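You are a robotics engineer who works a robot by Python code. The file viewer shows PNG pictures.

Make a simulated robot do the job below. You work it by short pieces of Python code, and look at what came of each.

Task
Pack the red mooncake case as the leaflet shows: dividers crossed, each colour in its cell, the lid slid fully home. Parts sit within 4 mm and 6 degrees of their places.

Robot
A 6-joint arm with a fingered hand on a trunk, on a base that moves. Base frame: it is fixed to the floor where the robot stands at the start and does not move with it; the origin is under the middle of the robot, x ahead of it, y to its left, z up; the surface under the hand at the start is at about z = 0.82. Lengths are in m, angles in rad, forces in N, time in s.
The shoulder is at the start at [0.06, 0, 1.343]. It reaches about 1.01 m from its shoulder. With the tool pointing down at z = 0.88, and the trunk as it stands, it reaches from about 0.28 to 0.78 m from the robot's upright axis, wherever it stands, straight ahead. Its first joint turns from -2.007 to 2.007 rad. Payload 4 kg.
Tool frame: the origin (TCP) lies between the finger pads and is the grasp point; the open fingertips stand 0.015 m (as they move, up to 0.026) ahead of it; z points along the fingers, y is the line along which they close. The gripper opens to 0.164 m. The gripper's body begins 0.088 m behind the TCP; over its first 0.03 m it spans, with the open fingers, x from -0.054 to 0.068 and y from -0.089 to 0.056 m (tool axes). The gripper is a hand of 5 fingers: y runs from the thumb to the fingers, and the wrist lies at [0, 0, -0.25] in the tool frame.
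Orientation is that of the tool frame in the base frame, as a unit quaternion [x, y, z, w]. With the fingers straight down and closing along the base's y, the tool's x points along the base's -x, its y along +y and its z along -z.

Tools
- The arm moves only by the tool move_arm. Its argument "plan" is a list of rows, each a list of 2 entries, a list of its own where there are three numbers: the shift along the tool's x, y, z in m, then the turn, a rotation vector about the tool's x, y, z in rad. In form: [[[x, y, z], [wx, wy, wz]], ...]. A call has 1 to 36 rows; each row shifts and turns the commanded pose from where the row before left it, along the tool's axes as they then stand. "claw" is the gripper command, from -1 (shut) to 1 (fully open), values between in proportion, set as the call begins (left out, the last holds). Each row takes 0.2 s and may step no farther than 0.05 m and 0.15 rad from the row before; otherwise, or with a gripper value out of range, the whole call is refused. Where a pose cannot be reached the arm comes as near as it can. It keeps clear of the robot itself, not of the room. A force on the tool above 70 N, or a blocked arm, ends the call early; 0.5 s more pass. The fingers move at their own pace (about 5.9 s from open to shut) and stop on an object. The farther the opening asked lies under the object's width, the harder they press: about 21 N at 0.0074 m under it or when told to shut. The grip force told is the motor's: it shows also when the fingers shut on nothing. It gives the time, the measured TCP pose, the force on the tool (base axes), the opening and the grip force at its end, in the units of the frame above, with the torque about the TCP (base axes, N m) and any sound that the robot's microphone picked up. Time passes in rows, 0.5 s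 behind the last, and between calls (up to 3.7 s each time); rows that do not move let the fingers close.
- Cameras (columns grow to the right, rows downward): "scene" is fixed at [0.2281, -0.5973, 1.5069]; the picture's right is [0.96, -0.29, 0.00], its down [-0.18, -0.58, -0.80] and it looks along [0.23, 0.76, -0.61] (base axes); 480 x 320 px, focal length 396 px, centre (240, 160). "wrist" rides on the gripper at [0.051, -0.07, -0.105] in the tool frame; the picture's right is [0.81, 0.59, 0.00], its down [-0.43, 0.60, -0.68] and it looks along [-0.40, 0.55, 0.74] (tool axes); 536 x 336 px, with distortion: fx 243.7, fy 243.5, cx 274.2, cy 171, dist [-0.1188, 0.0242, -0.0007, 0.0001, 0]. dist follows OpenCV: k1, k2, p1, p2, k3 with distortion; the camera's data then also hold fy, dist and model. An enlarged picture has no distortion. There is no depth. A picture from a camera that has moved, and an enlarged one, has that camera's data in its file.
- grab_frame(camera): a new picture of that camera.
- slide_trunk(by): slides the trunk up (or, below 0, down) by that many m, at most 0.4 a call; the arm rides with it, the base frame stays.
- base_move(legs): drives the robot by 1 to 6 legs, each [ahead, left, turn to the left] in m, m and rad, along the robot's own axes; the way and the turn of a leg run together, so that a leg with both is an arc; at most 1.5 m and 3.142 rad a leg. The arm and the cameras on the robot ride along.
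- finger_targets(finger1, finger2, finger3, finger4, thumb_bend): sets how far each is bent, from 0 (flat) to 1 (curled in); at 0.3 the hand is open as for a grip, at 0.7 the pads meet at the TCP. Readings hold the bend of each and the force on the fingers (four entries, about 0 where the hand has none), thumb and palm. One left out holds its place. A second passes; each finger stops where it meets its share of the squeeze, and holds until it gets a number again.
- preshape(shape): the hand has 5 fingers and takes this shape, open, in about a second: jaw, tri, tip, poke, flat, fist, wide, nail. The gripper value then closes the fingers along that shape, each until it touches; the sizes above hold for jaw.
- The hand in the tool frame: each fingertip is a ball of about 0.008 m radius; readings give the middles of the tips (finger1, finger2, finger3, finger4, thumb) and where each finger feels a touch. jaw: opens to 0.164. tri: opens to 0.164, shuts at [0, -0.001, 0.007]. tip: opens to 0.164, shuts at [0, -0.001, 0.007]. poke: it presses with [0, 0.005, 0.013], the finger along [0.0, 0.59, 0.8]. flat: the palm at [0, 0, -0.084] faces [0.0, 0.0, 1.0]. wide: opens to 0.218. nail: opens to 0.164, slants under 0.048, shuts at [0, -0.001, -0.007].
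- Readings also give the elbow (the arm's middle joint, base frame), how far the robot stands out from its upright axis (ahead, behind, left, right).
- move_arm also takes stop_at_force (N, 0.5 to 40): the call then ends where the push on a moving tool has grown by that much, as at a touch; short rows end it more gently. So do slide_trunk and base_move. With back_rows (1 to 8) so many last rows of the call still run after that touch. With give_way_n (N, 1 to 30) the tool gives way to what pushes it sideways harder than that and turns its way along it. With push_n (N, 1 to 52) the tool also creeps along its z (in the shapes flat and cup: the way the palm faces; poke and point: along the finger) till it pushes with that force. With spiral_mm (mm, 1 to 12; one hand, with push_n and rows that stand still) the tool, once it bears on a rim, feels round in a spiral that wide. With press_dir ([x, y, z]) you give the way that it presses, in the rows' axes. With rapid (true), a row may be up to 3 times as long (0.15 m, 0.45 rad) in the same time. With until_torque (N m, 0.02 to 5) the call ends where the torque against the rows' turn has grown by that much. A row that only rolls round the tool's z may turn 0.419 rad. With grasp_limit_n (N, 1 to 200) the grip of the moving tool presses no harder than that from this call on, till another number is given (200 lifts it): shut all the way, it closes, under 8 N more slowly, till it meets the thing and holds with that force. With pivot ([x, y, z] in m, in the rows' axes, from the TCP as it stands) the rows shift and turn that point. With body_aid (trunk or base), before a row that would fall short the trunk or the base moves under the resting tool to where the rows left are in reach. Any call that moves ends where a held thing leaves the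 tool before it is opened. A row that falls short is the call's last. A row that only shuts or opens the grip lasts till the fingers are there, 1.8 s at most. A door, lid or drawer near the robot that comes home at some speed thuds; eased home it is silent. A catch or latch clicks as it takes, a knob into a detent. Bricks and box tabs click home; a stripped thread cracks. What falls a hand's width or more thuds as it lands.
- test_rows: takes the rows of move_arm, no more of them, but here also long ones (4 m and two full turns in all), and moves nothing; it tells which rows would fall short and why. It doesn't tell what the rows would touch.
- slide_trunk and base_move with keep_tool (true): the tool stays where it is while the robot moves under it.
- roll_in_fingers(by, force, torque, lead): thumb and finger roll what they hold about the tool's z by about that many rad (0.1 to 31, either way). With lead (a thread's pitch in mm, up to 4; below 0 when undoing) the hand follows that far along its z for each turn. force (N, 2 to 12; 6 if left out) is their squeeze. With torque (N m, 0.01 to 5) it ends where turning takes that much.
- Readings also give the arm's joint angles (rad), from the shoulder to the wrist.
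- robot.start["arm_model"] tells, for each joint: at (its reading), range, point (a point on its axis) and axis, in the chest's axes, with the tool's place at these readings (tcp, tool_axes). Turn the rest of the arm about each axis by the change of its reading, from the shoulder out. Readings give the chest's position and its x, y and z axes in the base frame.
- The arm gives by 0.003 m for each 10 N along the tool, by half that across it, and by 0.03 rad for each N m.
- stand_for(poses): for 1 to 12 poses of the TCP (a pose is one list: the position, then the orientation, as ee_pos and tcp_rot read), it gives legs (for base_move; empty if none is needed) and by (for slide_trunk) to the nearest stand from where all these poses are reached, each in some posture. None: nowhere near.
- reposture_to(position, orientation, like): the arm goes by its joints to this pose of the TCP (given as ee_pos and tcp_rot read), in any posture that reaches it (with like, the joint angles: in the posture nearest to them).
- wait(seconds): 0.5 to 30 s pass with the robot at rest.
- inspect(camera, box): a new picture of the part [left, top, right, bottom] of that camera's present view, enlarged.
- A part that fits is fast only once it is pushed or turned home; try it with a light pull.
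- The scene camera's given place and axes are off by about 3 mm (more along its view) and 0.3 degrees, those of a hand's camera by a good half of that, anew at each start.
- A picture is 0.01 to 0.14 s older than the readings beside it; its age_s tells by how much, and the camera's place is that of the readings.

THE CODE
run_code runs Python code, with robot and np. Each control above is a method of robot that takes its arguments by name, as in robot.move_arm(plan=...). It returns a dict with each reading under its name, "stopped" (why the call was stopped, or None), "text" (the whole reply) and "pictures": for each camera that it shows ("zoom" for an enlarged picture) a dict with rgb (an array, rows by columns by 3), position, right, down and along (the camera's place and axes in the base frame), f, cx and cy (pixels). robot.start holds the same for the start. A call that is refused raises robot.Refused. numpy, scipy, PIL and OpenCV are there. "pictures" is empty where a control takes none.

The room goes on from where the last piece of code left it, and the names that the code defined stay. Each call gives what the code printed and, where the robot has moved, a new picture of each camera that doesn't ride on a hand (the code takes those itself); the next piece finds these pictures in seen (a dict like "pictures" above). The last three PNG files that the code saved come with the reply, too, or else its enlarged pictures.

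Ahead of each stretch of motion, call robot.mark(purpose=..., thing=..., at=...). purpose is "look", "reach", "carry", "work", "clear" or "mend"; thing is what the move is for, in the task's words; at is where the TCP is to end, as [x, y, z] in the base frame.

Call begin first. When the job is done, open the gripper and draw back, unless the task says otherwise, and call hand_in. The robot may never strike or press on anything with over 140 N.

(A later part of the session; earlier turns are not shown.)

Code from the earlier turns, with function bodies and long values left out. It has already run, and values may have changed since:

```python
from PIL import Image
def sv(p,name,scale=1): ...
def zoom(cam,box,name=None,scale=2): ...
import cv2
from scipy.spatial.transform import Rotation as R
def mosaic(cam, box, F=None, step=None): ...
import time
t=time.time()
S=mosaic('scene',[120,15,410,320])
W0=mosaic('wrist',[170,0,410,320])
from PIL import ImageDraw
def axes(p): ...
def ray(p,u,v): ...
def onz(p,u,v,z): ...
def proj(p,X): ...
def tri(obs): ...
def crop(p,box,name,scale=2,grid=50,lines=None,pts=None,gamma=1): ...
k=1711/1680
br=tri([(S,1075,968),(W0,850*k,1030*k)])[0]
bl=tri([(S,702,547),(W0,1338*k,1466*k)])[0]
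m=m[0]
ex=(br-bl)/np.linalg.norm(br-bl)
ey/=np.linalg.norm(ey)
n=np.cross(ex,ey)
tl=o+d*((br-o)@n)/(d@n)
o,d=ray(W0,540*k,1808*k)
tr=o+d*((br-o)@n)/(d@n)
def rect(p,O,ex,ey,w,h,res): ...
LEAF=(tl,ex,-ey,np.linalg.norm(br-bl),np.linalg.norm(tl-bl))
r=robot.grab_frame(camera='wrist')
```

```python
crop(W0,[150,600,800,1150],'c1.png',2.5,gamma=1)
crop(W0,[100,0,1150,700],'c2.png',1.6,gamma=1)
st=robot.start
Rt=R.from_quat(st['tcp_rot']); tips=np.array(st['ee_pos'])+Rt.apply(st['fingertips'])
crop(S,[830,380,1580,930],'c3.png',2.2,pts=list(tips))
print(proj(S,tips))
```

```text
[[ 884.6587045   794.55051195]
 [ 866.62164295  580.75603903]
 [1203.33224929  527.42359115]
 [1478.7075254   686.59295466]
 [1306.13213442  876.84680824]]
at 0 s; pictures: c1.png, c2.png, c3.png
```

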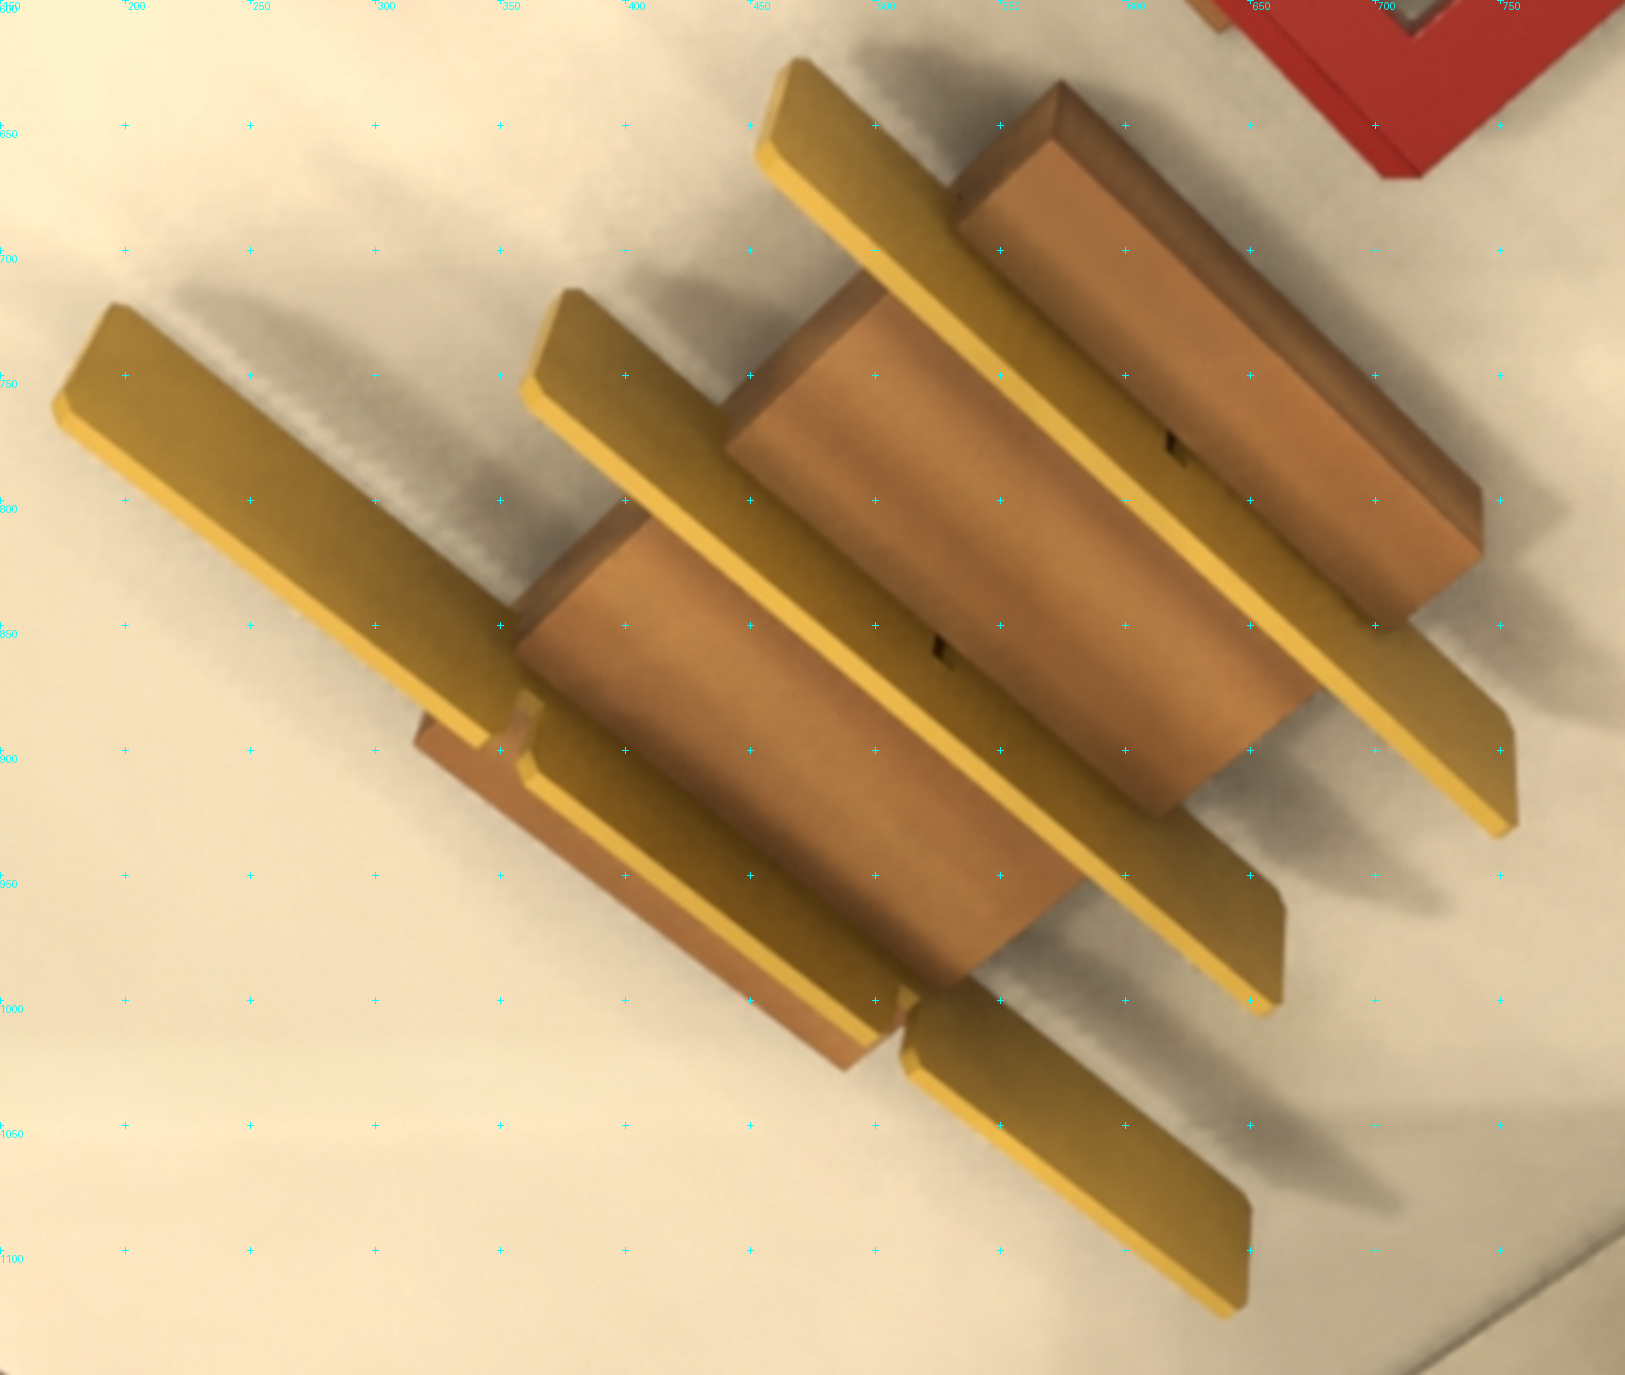

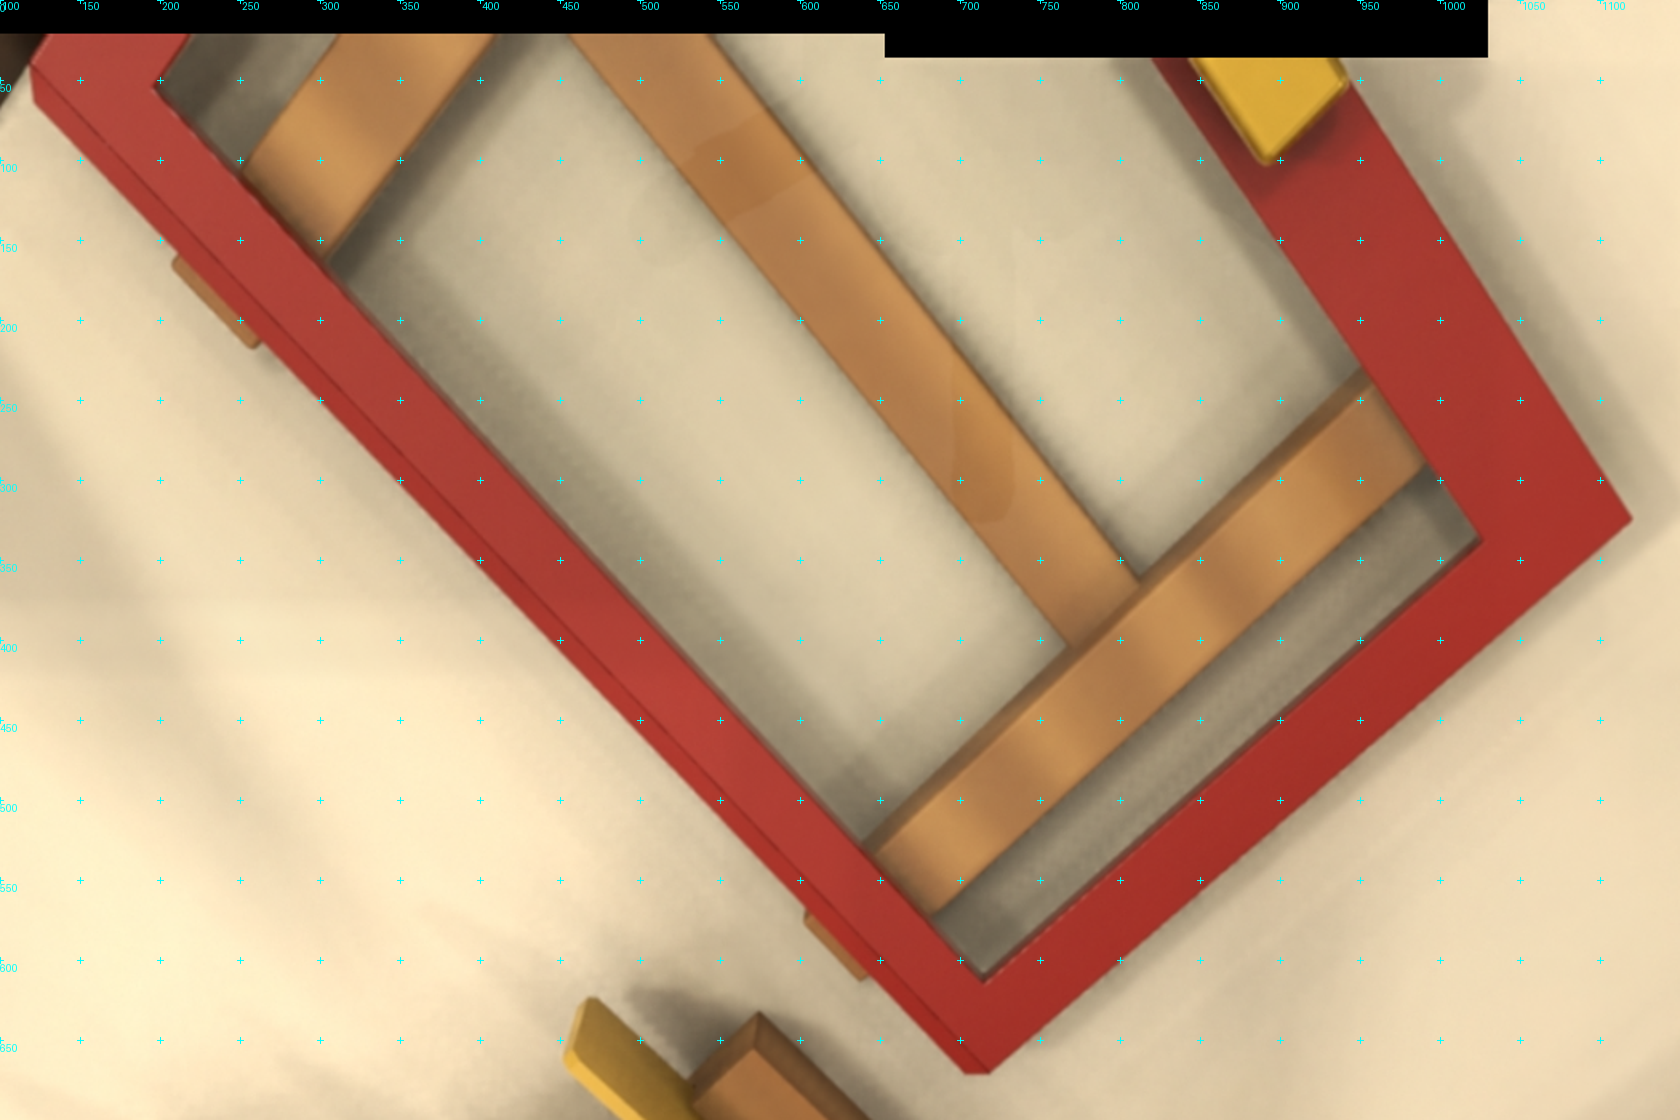

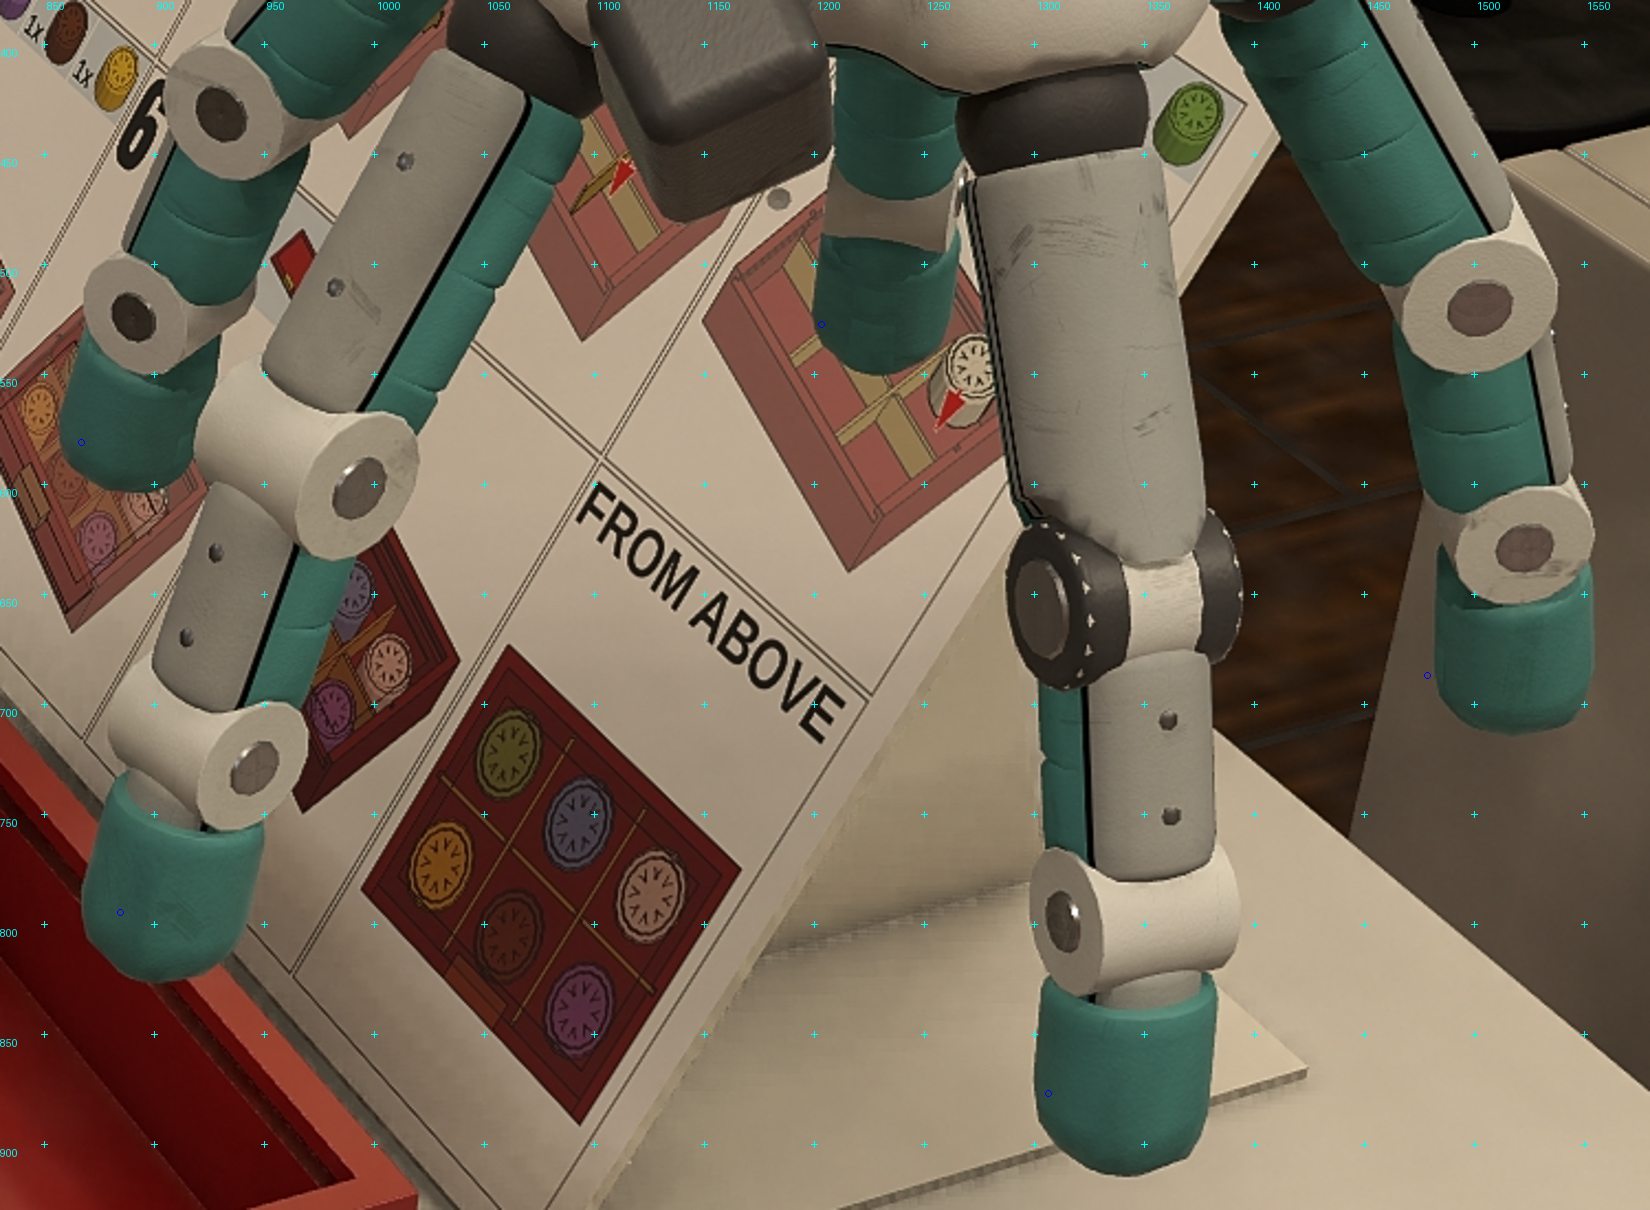

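```python
from scipy.optimize import least_squares
def cp(box,scale): return lambda X,Y:(box[0]+(X+.5)/scale-.5,box[1]+(Y+.5)/scale-.5)
PAR={} # name:(init,prior sigma)
def par(**kw):
    for k,v in kw.items(): PAR[k]=v if isinstance(v,tuple) else (v,1.0)
par(sx=(0,.004),sy=(0,.004),sz=(0,.008),srx=(0,.006),sry=(0,.006),srz=(0,.006),
    wx=(0,.002),wy=(0,.002),wz=(0,.003),wrx=(0,.003),wry=(0,.003),wrz=(0,.003),
    zt=(0.82,.02),cx=.49,cy=.2,cyaw=0.,cD=.075,cL=.11,cH=.055,cw=.01,cf=.005,cfw=.045,
    kx=.095,ky=.13,kh=.015,ky2=.08,kx2=.076,ksx=.085,ksy=.12,ksh=.017,kox=(0,.001),koy=(0,.001),koa=(0,.005),sw=.0025,sd=.004,
    lx=.49,ly=-.14,lyaw=0.,lz=.02,lD=.07,lL=.105,lw1=.05,lw2=.055,lwL=.09,lc=.004,lc2=.004,lt=.005,
    rx=.65,ry=-.03,ryaw=0.,rD=.06,rL=.04,rH=.02,fr=(0.001,.002),fz=(0,.001))
def fr2(x,y,a,z0=0):
    c,s=np.cos(a),np.sin(a)
    return lambda u,v,w:np.array([x+c*u-s*v,y+s*u+c*v,z0+w])
class NS: pass
def mk(v):
    p=NS(); p.__dict__.update(v)
    p.C=fr2(p.cx,p.cy,p.cyaw,p.zt); p.K=fr2(p.cx+p.kox,p.cy+p.koy,p.cyaw+p.koa,p.zt); p.L=fr2(p.lx,p.ly,p.lyaw,p.zt); p.Rk=fr2(p.rx,p.ry,p.ryaw,p.zt)
    return p
PT=dict(
 oBL='C(cD,cL,cH)',oBR='C(cD,-cL,cH)',oFR='C(-cD,-cL,cH)',oFL='C(-cD,cL,cH)',iBL='C(cD-cw,cL-cw,cH)',iBR='C(cD-cw,-cL+cw,cH)',iFL='C(-cD,cL-cw,cH)',iFR='C(-cD,-cL+cw,cH)',
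 fBL='C(cD-cw,cL-cw,cf)',fwL='C(-cD+cw,cL-cw,cfw)',sL1='C(-sw,cL-cw,cH)',sL2='C(sw,cL-cw,cH)',sLb1='C(-sw,cL-cw,cf)',sLb2='C(sw,cL-cw,cf)',sR2='C(sw,-cL+cw,cH)',sR2d='C(sw,-cL+cw-sd,cH)',
 kFR='K(-kx,-ky,kh)',kFRb='K(-kx,-ky,0)',kFR2='K(-kx,-ky2,kh)',kFR2b='K(-kx,-ky2,0)',kFR3='K(-kx2,-ky2,kh)',kBR='K(kx,-ky,kh)',kBRb='K(kx,-ky,0)',
 kFL='K(-kx,ky,kh)',kFL2='K(-kx,ky2,kh)',kFL2b='K(-kx,ky2,0)',kFL3='K(-kx2,ky2,kh)',scFR='K(-ksx,-ksy,ksh)',scBR='K(ksx,-ksy,ksh)',scFL='K(-ksx,ksy,ksh)',
 lFL='L(-lD,lL,lz)',lBL='L(lD,lL,lz)',lBR='L(lD,-lL,lz)',lBRb='L(lD,-lL,lz-lt)',wFL='L(-lw1,lwL,lz)',wFR='L(-lw1,-lwL,lz)',wBL='L(lw2,lwL,lz)',wBR='L(lw2,-lwL,lz)',
 rFL='Rk(-rD,rL,rH)',rFR='Rk(-rD,-rL,rH)',rFLb='Rk(-rD,rL,0)',rFRb='Rk(-rD,-rL,0)',rBL='Rk(rD,rL,rH)',rBR='Rk(rD,-rL,rH)')
VIEWS={'S':('scene',S),'W0':('wrist',W0)}
OBS=[]
def add(view,box,scale,sig=0.7,**kw):
    f=cp(box,scale)
    for k,v in kw.items(): OBS.append((view,k,f(*v),sig))
add('S',[440,640],2.5,oBL=(891,64),oBR=(1449,707),oFR=(622,943),oFL=(161,239),iBL=(873,95),iBR=(1379,688),iFL=(175,263),iFR=(601,914),fBL=(868,305),fwL=(224,305),sL1=(541,176),sL2=(562,171),sLb1=(546,388),sLb2=(567,381),sR2=(1036,789),sR2d=(1046,798),
 kFR=(556,1244),kFRb=(557,1311),kFR2=(441,1054),kFR2b=(443,1119),kFR3=(547,1024),kBR=(1599,927),kBRb=(1592,993),scFR=(588,1185),scBR=(1522,903),scFL=(96,390),kFL=(34,381),kFL2=(119,522),kFL3=(216,499),kFL2b=(126,586))
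add('W0',[820,600],2,oBR=(241,914),oBL=(871,1504),oFR=(1060,380),iBR=(311,916),iBL=(889,1466),fBL=(829,1292),kFR=(1037,77),kFRb=(1005,37),kFR2=(1182,295),kFR3=(1072,367),kBR=(55,769),kBRb=(50,722),scFR=(1008,165),scBR=(127,777),sLb2=(1107,1152),sLb1=(1124,1143))
add('S',[770,1200],2.2,lFL=(54,310),lBL=(802,63),lBR=(1556,1036),lBRb=(1552,1055),wFL=(200,330),wBL=(787,135),wBR=(1434,985),wFR=(771,1258))
add('W0',[100,0],1.6,lFL=(1633,518),lBL=(990,1073),lBR=(31,66),wFL=(1483,541),wBL=(984,984),wBR=(152,88))
add('S',[1110,920],3,rFL=(88,641),rFR=(419,1042),rFLb=(74,736),rFRb=(404,1136),rBL=(880,382),rBR=(1250,749))
add('W0',[150,600],2.5,rFR=(1052,139),rFRb=(1061,79),rFL=(1484,553),rFLb=(1482,489),rBR=(414,744),rBL=(844,1071))
for i,q in enumerate([(163,912),(128,435),(882,318),(1513,672),(1124,1098)]):
    t=np.array(st['fingertips'][i]); d=Rt.apply(np.r_[t[:2]/np.linalg.norm(t[:2]),0])
    PT['tip%d'%i]='np.array(%r)+fr*np.array(%r)+np.array([0,0,fz])'%(tips[i].tolist(),d.tolist()); add('S',[830,380],2.2,sig=3,**{'tip%d'%i:q})
def corr(pic,kind,p,name=None):
    A=axes(pic); pre='s' if kind=='scene' else 'w'; g=lambda k:getattr(p,k,0.)
    dp=np.array([g(pre+k) for k in 'xyz']); dr=np.array([g(pre+'r'+k) for k in 'xyz'])
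    pos=np.array(pic['position'])+A.T@dp; A2=R.from_rotvec(dr).as_matrix().T@A
    if name:
        pos=pos+np.array([g(name+'_'+k) for k in 'xyz']); A2=A2@R.from_rotvec([g(name+'_r'+k) for k in 'xyz']).as_matrix().T
    o=dict(pic); o.update(position=pos,right=A2[0],down=A2[1],along=A2[2]); return o
def solve(verbose=True):
    global P,COV,NAMES
    names=list(PAR); x0=np.array([PAR[k][0] for k in names],float); sg=np.array([PAR[k][1] for k in names])
    code={k:compile(v,k,'eval') for k,v in PT.items()}
    def res(x):
        p=mk(dict(zip(names,x))); env=dict(p.__dict__,np=np,fr2=fr2,R=R)
        cams={k:corr(v[1],v[0],p,k) for k,v in VIEWS.items()}
        AX={k:np.array([c['right'],c['down'],c['along']]) for k,c in cams.items()}
        out=[]
        for vw,k,uv,s in OBS:
            c=cams[vw]; q=AX[vw]@(eval(code[k],env)-c['position'])
            out+=[(c['cx']+c['f']*q[0]/q[2]-uv[0])/s,(c['cy']+c['f']*q[1]/q[2]-uv[1])/s]
        return np.r_[out,(x-x0)/sg]
    xi=np.array([getattr(P,k,PAR[k][0]) if 'P' in globals() else PAR[k][0] for k in names],float)
    so=least_squares(res,xi,x_scale=1e-3,loss='soft_l1',f_scale=2.5)
    P=mk(dict(zip(names,so.x))); COV=np.linalg.inv(so.jac.T@so.jac); NAMES=names; sd=np.sqrt(np.diag(COV))
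    rr=so.fun[:2*len(OBS)].reshape(-1,2)
    if verbose:
        print(' '.join('%s=%.1f(%.1f)'%(k,v*1000,s*1000) for k,v,s in zip(names,so.x,sd)))
    print('rms',rr.std(),[(o[0],o[1],np.round(r_*o[3],1).tolist()) for o,r_ in zip(OBS,rr) if np.abs(r_).max()>2.5])
solve()
```

```text
sx=-3.4(1.8) sy=1.3(1.2) sz=2.7(6.3) srx=1.8(1.2) sry=-5.3(2.0) srz=-1.7(1.6) wx=-3.1(0.8) wy=-0.4(1.3) wz=1.1(2.7) wrx=-2.4(1.2) wry=-1.2(1.9) wrz=-0.6(2.0) zt=821.6(6.0) cx=482.9(1.7) cy=224.4(6.6) cyaw=122.2(2.4) cD=76.2(1.0) cL=110.6(1.5) cH=55.6(0.9) cw=8.7(0.2) cf=6.3(0.6) cfw=43.8(0.9) kx=97.2(1.3) ky=131.7(1.7) kh=14.9(0.3) ky2=81.5(1.1) kx2=78.1(1.0) ksx=87.5(1.1) ksy=122.3(1.6) ksh=16.3(0.4) kox=0.3(0.2) koy=0.5(0.5) koa=0.1(1.0) sw=2.2(0.1) sd=3.4(0.5) lx=502.4(1.7) ly=-135.2(2.6) lyaw=110.2(2.4) lz=18.2(0.5) lD=71.8(0.9) lL=105.9(1.4) lw1=51.5(0.7) lw2=60.7(0.8) lwL=92.1(1.2) lc=4.0(1000.0) lc2=4.0(1000.0) lt=4.7(0.4) rx=655.7(3.3) ry=-5.0(3.9) ryaw=122.8(2.6) rD=64.8(0.8) rL=39.7(0.5) rH=17.3(0.4) fr=1.8(1.0) fz=0.2(0.9)
rms 0.6017648490569433 []
at 0 s; pictures: none, as the robot has not moved
```

```python
par(dT=(.0015,.0003),dH=.03,dC=.002,dz=.006,dLL=.105,dLS=.066,dN=.0345,dNw=.002,dNc=.003,dNz=.015)
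for n_,x_ in [('A',.044),('B',0.),('D',-.044)]:
    par(**{n_+'u':x_,n_+'v':0.,n_+'a':(0,.01),n_+'t':(0,.03)})
    L='dLL' if n_=='A' else 'dLS'
    def E(v,w,side='-dT'): return f'Rk({n_}u+{side}-{n_}a*({v})+{n_}t*({w}),{n_}v+({v}),dz+({w}))'
    for s,sn in [('','L'),('-','R')]:
        PT[n_+sn+'b']=E(f'{s}({L}-dC)','0');PT[n_+sn+'eb']=E(f'{s}{L}','dC');PT[n_+sn+'et']=E(f'{s}{L}','dH-dC');PT[n_+sn+'t']=E(f'{s}({L}-dC)','dH')
        PT[n_+sn+'t2']=E(f'{s}({L}-dC)','dH','dT');PT[n_+sn+'et2']=E(f'{s}{L}','dH-dC','dT')
        if n_=='A':
            for s2,sn2 in [('+','l'),('-','r')]:
                PT['N'+sn+sn2+'t']=E(f'{s}dN{s2}(dNw+dNc)','dH'); PT['N'+sn+sn2+'m']=E(f'{s}dN{s2}dNw','dH-dNc'); PT['N'+sn+sn2+'b']=E(f'{s}dN{s2}dNw','dNz')
add('S',[1110,920],3,sig=1,ALet=(501,68),ALeb=(480,190),ALb=(486,208),ARt=(1476,1021),ARet=(1479,1053),AReb=(1439,1181),ARb=(1428,1179),ARt2=(1496,1016),ARet2=(1500,1047),
 NLlt=(783,326),NLlm=(786,354),NLrt=(819,366),NLrm=(806,373),NLlb=(775,417),NLrb=(791,433),NRlt=(1101,649),NRlm=(1104,676),NRrt=(1141,687),NRrm=(1128,698),NRlb=(1088,738),NRrb=(1107,756),
 BLet=(388,304),BLeb=(368,434),BLb=(373,452),BRt=(984,918),BRet=(988,945),BReb=(955,1074),BRb=(944,1077),BRet2=(1007,938),
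 DLet=(110,393),DLeb=(93,521),DLb=(97,541),DRt=(684,1028),DRet=(688,1054),DReb=(660,1182),DRb=(648,1186),DRet2=(707,1047))
add('W0',[150,600],2.5,sig=1,AReb=(111,303),ARb=(130,306),ARet=(63,394),ARt=(71,417),ALb=(1243,1189),ALeb=(1252,1208),ALet=(1247,1303),
 BReb=(564,289),BRb=(581,290),BRet=(533,376),BRt=(541,397),BLb=(1277,887),BLeb=(1286,907),BLet=(1282,1003),
 DReb=(793,59),DRb=(808,59),DRet=(769,139),DRt=(776,160),DLb=(1505,710),DLeb=(1514,731),DLet=(1518,825))
solve()
Sc=corr(S,'scene',P); Wc=corr(W0,'wrist',P)
f=cp([100,480],3)
ck=dict(purple=(487,196),brown=(930,134),white=(477,431),yellow=(1027,357),blue=(732,679),green=(1125,591))
def circ(c,r,n=60): a=np.linspace(0,2*np.pi,n); return np.array(c)+r*np.c_[np.cos(a),np.sin(a),0*a]
CAKE={k:onz(Sc,*f(*v),P.zt+0.002+0.030) for k,v in ck.items()}
print(CAKE)
ls=[]
for k,c in CAKE.items(): ls+=[circ(c,0.024),circ(c-[0,0,.03],0.025)]
crop(Sc,[180,480,560,800],'c1.png',4,grid=0,lines=ls)
crop(Sc,[490,720,570,790],'c2.png',14,grid=10,gamma=0.6)
crop(Sc,[660,990,720,1050],'c3.png',14,grid=10,gamma=0.8)
```

```text
sx=-3.6(1.7) sy=1.3(1.2) sz=2.6(6.3) srx=1.7(1.1) sry=-5.1(2.0) srz=-1.9(1.6) wx=-3.2(0.7) wy=-0.4(1.3) wz=1.2(2.7) wrx=-2.5(1.1) wry=-1.2(1.9) wrz=-0.6(2.0) zt=821.5(6.0) cx=483.0(1.7) cy=224.5(6.6) cyaw=122.3(2.4) cD=76.2(1.0) cL=110.7(1.5) cH=55.6(0.9) cw=8.7(0.2) cf=6.3(0.6) cfw=43.8(0.8) kx=97.2(1.3) ky=131.7(1.7) kh=14.9(0.3) ky2=81.5(1.1) kx2=78.2(1.0) ksx=87.5(1.1) ksy=122.3(1.6) ksh=16.3(0.4) kox=0.3(0.2) koy=0.6(0.5) koa=0.2(1.0) sw=2.2(0.1) sd=3.4(0.5) lx=502.5(1.7) ly=-135.2(2.6) lyaw=110.3(2.4) lz=18.2(0.5) lD=71.8(0.9) lL=105.9(1.4) lw1=51.5(0.7) lw2=60.7(0.8) lwL=92.2(1.2) lc=4.0(1000.0) lc2=4.0(1000.0) lt=4.7(0.4) rx=655.9(3.3) ry=-4.9(3.9) ryaw=122.9(2.6) rD=64.8(0.8) rL=39.7(0.5) rH=17.3(0.4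) fr=1.9(1.0) fz=0.3(0.9) dT=1.4(0.1) dH=27.9(0.4) dC=2.2(0.1) dz=7.8(0.5) dLL=105.1(1.4) dLS=66.8(0.9) dN=34.5(0.5) dNw=1.9(0.2) dNc=2.5(0.2) dNz=13.9(0.4) Au=44.7(0.7) Av=-0.3(0.3) Aa=0.8(1.8) At=2.7(8.8) Bu=0.1(0.3) Bv=0.0(0.3) Ba=0.7(2.2) Bt=2.7(9.3) Du=-45.0(0.7) Dv=-0.0(0.2) Da=0.1(2.1) Dt=2.0(8.7)
rms 0.6231985979670246 []
{'purple': array([0.31345243, 0.58198029, 0.85348238]), 'brown': array([0.3957847 , 0.58134407, 0.85348238]), 'white': array([0.30015751, 0.49965392, 0.85348238]), 'yellow': array([0.39706746, 0.49653505, 0.85348238]), 'blue': array([0.32966176, 0.40852055, 0.85348238]), 'green': array([0.39767487, 0.41613026, 0.85348238])}
at 0 s; pictures: c1.png, c2.png, c3.png
```

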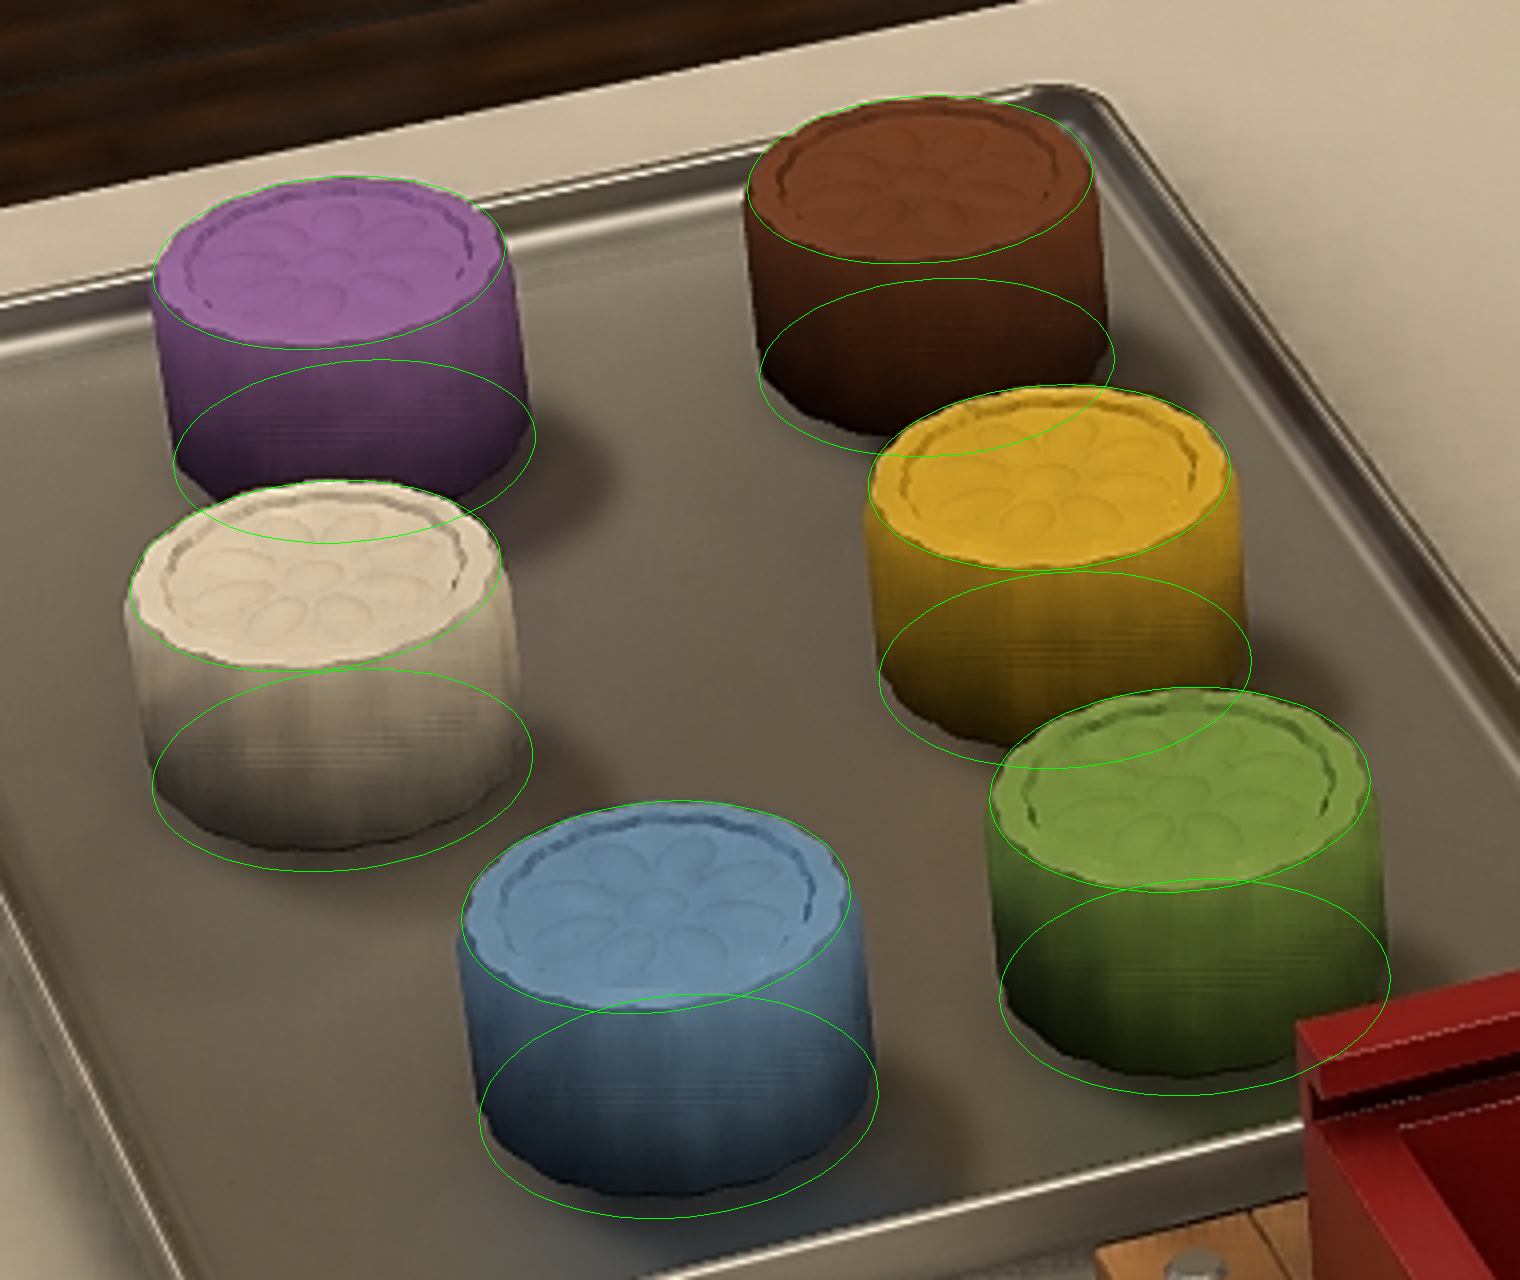

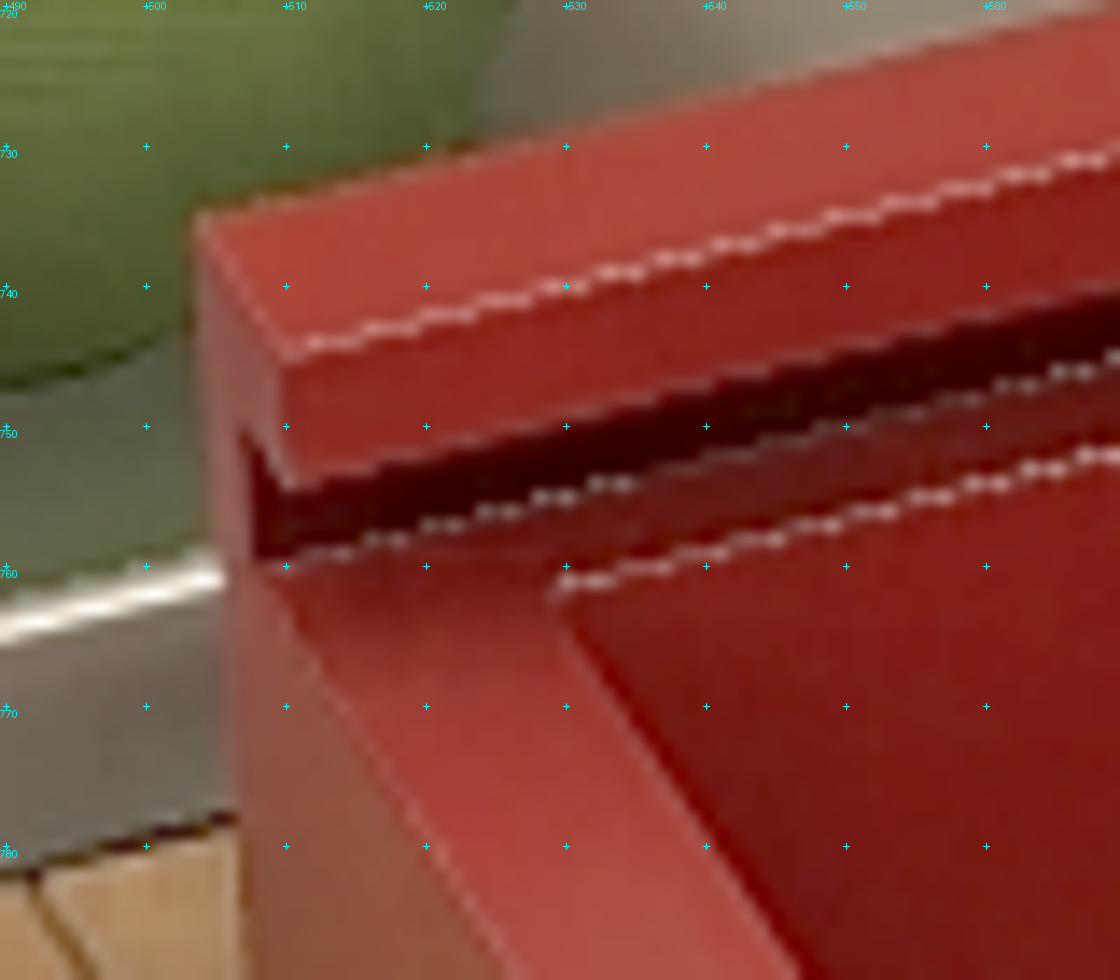

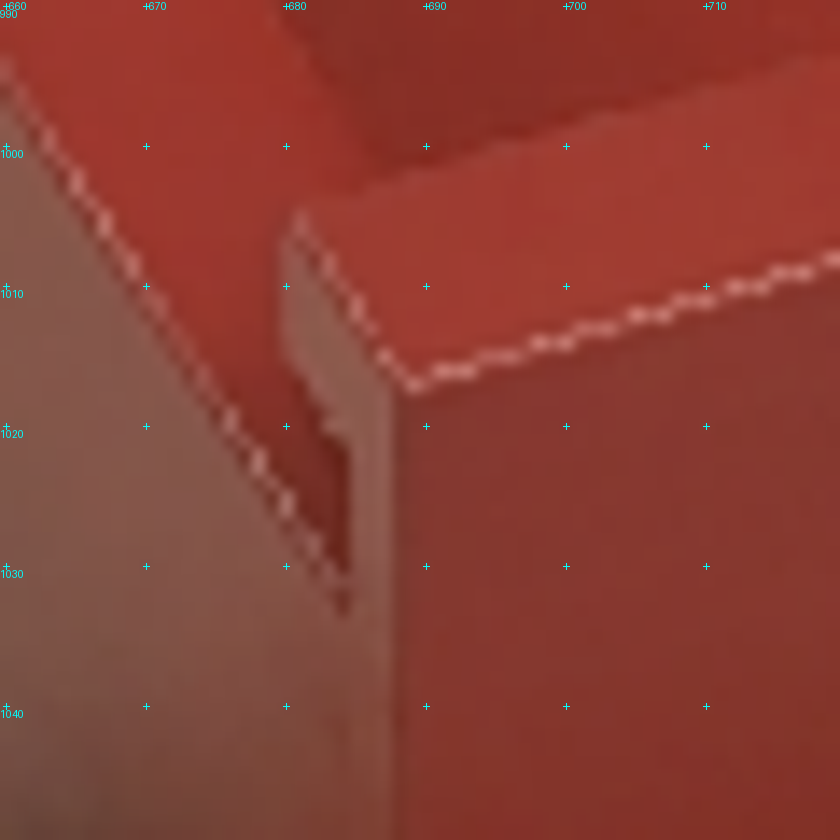

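```python
def toC(X):
    X=np.asarray(X,float); c,s=np.cos(P.cyaw),np.sin(P.cyaw); d=X-[P.cx,P.cy,P.zt]
    return np.stack([c*d[...,0]+s*d[...,1],-s*d[...,0]+c*d[...,1],d[...,2]],-1)
np.set_printoptions(precision=4,suppress=True,linewidth=160)
kk=1711/1680
L_={}
for nm,a,b in [('br',(1075,968),(850*kk,1030*kk)),('bl',(702,547),(1338*kk,1466*kk)),('bb',(1424,867),(528*kk,1247*kk)),('m',(1103,588),(915*kk,1470*kk))]:
    X,e=tri([(Sc,*a),(Wc,*b)]); L_[nm]=X; print(nm,X,toC(X),e[0])
br,bl,m=L_['br'],L_['bl'],L_['m']
ex=(br-bl)/np.linalg.norm(br-bl); ey=m-br; ey-=ex*(ey@ex); ey/=np.linalg.norm(ey); n=np.cross(ex,ey)
o,d=ray(Sc,953,53); tl=o+d*((br-o)@n)/(d@n); print('tl',tl,toC(tl))
o,d=ray(Wc,540*kk,1808*kk); tr=o+d*((br-o)@n)/(d@n); print('tr',tr,toC(tr))
par(hu=-.062,hv=(0,.0003),hD=.008,hL=.025,hH=.015)
PT.update(hFL='L(hu-hD,hv+hL,lz+hH)',hFR='L(hu-hD,hv-hL,lz+hH)',hBL='L(hu+hD,hv+hL,lz+hH)',hBR='L(hu+hD,hv-hL,lz+hH)',hFRb='L(hu-hD,hv-hL,lz)',hFLb='L(hu-hD,hv+hL,lz)',hBRb='L(hu+hD,hv-hL,lz)')
add('S',[770,1200],2.2,sig=1.2,hFL=(276,611),hFR=(426,859),hBL=(364,581),hBR=(516,825),hFRb=(421,922),hFLb=(272,673),hBRb=(508,889))
add('W0',[100,0],1.6,sig=1.5,hBL=(1267,168),hFL=(1353,86))
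solve(False); print({k:round(getattr(P,k),4) for k in ['hu','hv','hD','hL','hH']})

R0=R.from_quat([0,1,0,0])
def Ry(psi): return R.from_rotvec([0,0,psi])*R0
def yaw_of(Rr): y=Rr.apply([0,1,0]); return np.arctan2(-y[0],y[1])
CMD=dict(p=np.array(st['ee_pos']),R=R0)
LOG=[]
def show(r,full=False):
    Rr=R.from_quat(r['tcp_rot']); 
    print('t',r['time'],'stop',r['stopped'],'pos',r['ee_pos'],'err mm',np.round((np.array(r['ee_pos'])-CMD['p'])*1000,1),'rot err mrad',np.round((Rr*CMD['R'].inv()).as_rotvec()*1000,1),'F',r['force'],'T',r['ft_torque'],'gap',r['finger_gap'],'grip',r['finger_force'])
    print('  bend',r['bend'],'ff',r['finger forces'],'tips',r['fingertips'])
    ex_={k:v for k,v in r.items() if k not in st}
    if ex_: print('  ',ex_)
    if full: print(r['text'])
    LOG.append((dict(CMD),{k:v for k,v in r.items() if k!='pictures'}))
def path(wps,Rend=None,v=0.2,w=0.6,acc=0.35,blend=0.04,rot_span=(0,1),dpsi=None,minrows=1):
    pts=[CMD['p']]+[np.array(q,float) for q in wps]
    dense=[pts[0]]
    for i in range(1,len(pts)-1):
        a,b,c=pts[i-1:i+2]; la,lc=np.linalg.norm(b-a),np.linalg.norm(c-b)
        bl_=blend[i-1] if isinstance(blend,(list,tuple)) else blend
        p0=b+(a-b)/la*min(bl_,la*.5); p1=b+(c-b)/lc*min(bl_,lc*.5)
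        dense+=[(1-t)**2*p0+2*t*(1-t)*b+t*t*p1 for t in np.linspace(0,1,15)]
    dense=np.array(dense+[pts[-1]]); s=np.r_[0,np.cumsum(np.linalg.norm(np.diff(dense,axis=0),axis=1))]; Lt=max(s[-1],1e-9)
    Ra=CMD['R']; Rend=Ra if Rend is None else Rend
    if dpsi is None: dpsi=0.
    rv=(Rend*(R.from_rotvec([0,0,dpsi])*Ra).inv()).as_rotvec(); ang=np.linalg.norm(rv)+abs(dpsi)
    u=np.linspace(0,1,801); g=np.clip((u-rot_span[0])/(rot_span[1]-rot_span[0]),0,1); g=0.5*g+0.5*g*g*(3-2*g)
    c=np.r_[0,np.cumsum(np.maximum(np.diff(u)*Lt,np.diff(g)*ang*v/w))]; D=c[-1]
    vp=min(v,np.sqrt(D*acc)); ta=vp/acc; T=D/vp+ta; n=max(minrows,int(np.ceil(T/0.2)))
    t=np.linspace(0,T,n+1)[1:]; dd=np.where(t<ta,.5*acc*t*t,np.where(t>T-ta,D-.5*acc*(T-t)**2,vp*(t-ta/2)))
    uu=np.interp(dd,c,u); gg=np.interp(uu,u,g)
    return [(np.array([np.interp(a*Lt,s,dense[:,j]) for j in range(3)]),R.from_rotvec(rv*b)*R.from_rotvec([0,0,dpsi*b])*Ra) for a,b in zip(uu,gg)]
def rows_of(poses):
    p,Rr=CMD['p'],CMD['R']; rows=[]
    for q,Q in poses:
        rows.append([Rr.inv().apply(q-p).tolist(),(Rr.inv()*Q).as_rotvec().tolist()]); p,Rr=q,Q
    return rows
def go(poses,full=False,**kw):
    global last
    assert len(poses)<=36,len(poses)
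    r=robot.move_arm(plan=rows_of(poses),**kw); last=r
    CMD['p'],CMD['R']=poses[-1]
    show(r,full)
    if r['stopped']: print(r['text']); CMD['p']=np.array(r['ee_pos'])
    return r
A0=P.Rk(P.Au,P.Av,P.dz+P.dH); print(A0)
ps=path([A0+[-0.01,-0.01,0.13],A0+[0,0,0.05]],Ry(P.ryaw-np.pi/2),rot_span=(0,.85),blend=.08)
print(len(ps)); print(robot.test_rows(plan=rows_of(ps))['text'])
```

```text
br [0.6093 0.1411 0.8294] [ 0.1152 -0.0981  0.0079] 0.0003010892682714582
bl [0.5552 0.5451 0.8334] [0.1108 0.3094 0.0119] 0.0007861827223300988
bb [0.8009 0.169  0.8233] [ 0.3088 -0.0939  0.0018] 0.00022030335702321525
m [0.6605 0.2542 0.9517] [0.1798 0.0078 0.1302] 0.00023388788211784595
tl [0.6964 0.5575 1.0945] [0.2525 0.3045 0.273 ]
tr [0.7509 0.153  1.0912] [ 0.2572 -0.1036  0.2697]
rms 0.6116832004384933 []
{'hu': np.float64(-0.0638), 'hv': np.float64(0.0003), 'hD': np.float64(0.0075), 'hL': np.float64(0.0245), 'hH': np.float64(0.0154)}
[0.7002 0.0003 0.8573]
17
every row is in reach
fingertips at the last pose, as now bent (base frame): [[0.66, 0.08, 0.901], [0.764, 0.061, 0.901], [0.777, -0.045, 0.901], [0.681, -0.089, 0.901], [0.609, -0.012, 0.901]]
at 0 s; pictures: scene
```

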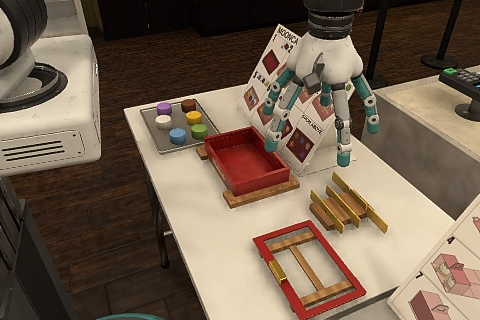

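```python
robot.mark(purpose='reach',thing='long divider',at=(A0+[0,0,-0.003]).tolist())
r=robot.finger_targets(finger1=0.45,finger4=0.45,finger2=0.63,finger3=0.63,thumb_bend=0.63); show(r,True)
r=go(ps,True)
print(r['pictures'].keys())
w=robot.grab_frame(camera='wrist')['pictures']['wrist']; sv(w,'w.png',2)
print(R.from_quat(r['tcp_rot']).inv().apply(w['position']-np.array(r['ee_pos'])))
```

```text
t 2.0 stop None pos [0.4919, -0.1182, 1.167] err mm [-2.4 -1.8  0.5] rot err mrad [-2.  0.  0.] F [0.1, 0.3, 0.0] T [-0.01, -0.02, -0.04] gap 0.0419 grip 0.0
  bend [0.45, 0.62, 0.62, 0.45, 0.63] ff [0.1, 0.0, 0.1, 0.0, 0.1, 0.0] tips [[0.0573, -0.0194, 0.0067], [0.0145, 0.0193, 0.0074], [-0.0147, 0.0189, 0.0071], [-0.0567, -0.0189, 0.0071], [-0.0004, -0.0223, 0.0069]]
   {'mean force': [-0.14, 0.07, -0.14]}
time: 2.0
ee_pos: [0.4919, -0.1182, 1.167]
tcp_rot: [0.0, 1.0, -0.001, 0.0]
force: [0.1, 0.3, 0.0]
mean force: [-0.14, 0.07, -0.14]
ft_torque: [-0.01, -0.02, -0.04]
finger_gap: 0.0419
finger_force: 0.0
shape: fingers
bend: [0.45, 0.62, 0.62, 0.45, 0.63]
finger forces: [0.1, 0.0, 0.1, 0.0, 0.1, 0.0]
fingertips: [[0.0573, -0.0194, 0.0067], [0.0145, 0.0193, 0.0074], [-0.0147, 0.0189, 0.0071], [-0.0567, -0.0189, 0.0071], [-0.0004, -0.0223, 0.0069]]
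joint angles: [0.267, 0.269, 0.0, 2.077, -0.002, 0.798, -1.838]
elbow: [0.184, -0.0352, 1.6748]
trunk travel left (down, up): [-0.871, 0.119]
robot x, y, heading: [-0.0002, -0.0015, 0.003]
stands out: [0.578, 0.308, 0.308, 0.308]
chest position: [0.0018, 0.0015, 1.3422]
chest axes: [[1.0, 0.0, -0.0011], [0.0, 1.0, -0.0004], [0.0011, 0.0004, 1.0]]
t 5.8 stop None pos [0.696, -0.0021, 0.9097] err mm [-4.2 -2.4  2.4] rot err mrad [-2.8 -0.2  0.3] F [0.6, 0.2, -0.1] T [0.01, -0.06, 0.02] gap 0.0415 grip 0.1
  bend [0.45, 0.63, 0.63, 0.45, 0.63] ff [0.0, 0.0, 0.1, 0.0, 0.0, 0.0] tips [[0.0556, -0.0195, 0.0065], [0.0145, 0.0193, 0.0074], [-0.0147, 0.0189, 0.0071], [-0.0559, -0.0189, 0.0061], [-0.0004, -0.0223, 0.0069]]
   {"joints allow a turn about the tool's z of": [3.142, -2.793]}
time: 5.8
ee_pos: [0.696, -0.0021, 0.9097]
tcp_rot: [0.662, 0.749, -0.001, 0.001]
force: [0.6, 0.2, -0.1]
ft_torque: [0.01, -0.06, 0.02]
finger_gap: 0.0415
finger_force: 0.1
shape: fingers
bend: [0.45, 0.63, 0.63, 0.45, 0.63]
finger forces: [0.0, 0.0, 0.1, 0.0, 0.0, 0.0]
fingertips: [[0.0556, -0.0195, 0.0065], [0.0145, 0.0193, 0.0074], [-0.0147, 0.0189, 0.0071], [-0.0559, -0.0189, 0.0061], [-0.0004, -0.0223, 0.0069]]
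joint angles: [0.003, 1.178, 0.0, 1.253, -0.003, 0.709, -0.12]
elbow: [0.3996, 0.0025, 1.4412]
joints allow a turn about the tool's z of: [3.142, -2.793]
trunk travel left (down, up): [-0.871, 0.119]
robot x, y, heading: [-0.0002, -0.0015, 0.003]
stands out: [0.759, 0.308, 0.308, 0.308]
chest position: [0.0035, 0.0014, 1.3428]
chest axes: [[1.0, 0.0, -0.0023], [0.0, 1.0, -0.0008], [0.0023, 0.0008, 1.0]]
dict_keys([])
[ 0.0511 -0.0691 -0.1027]
at 6 s; pictures: scene, w.png
```

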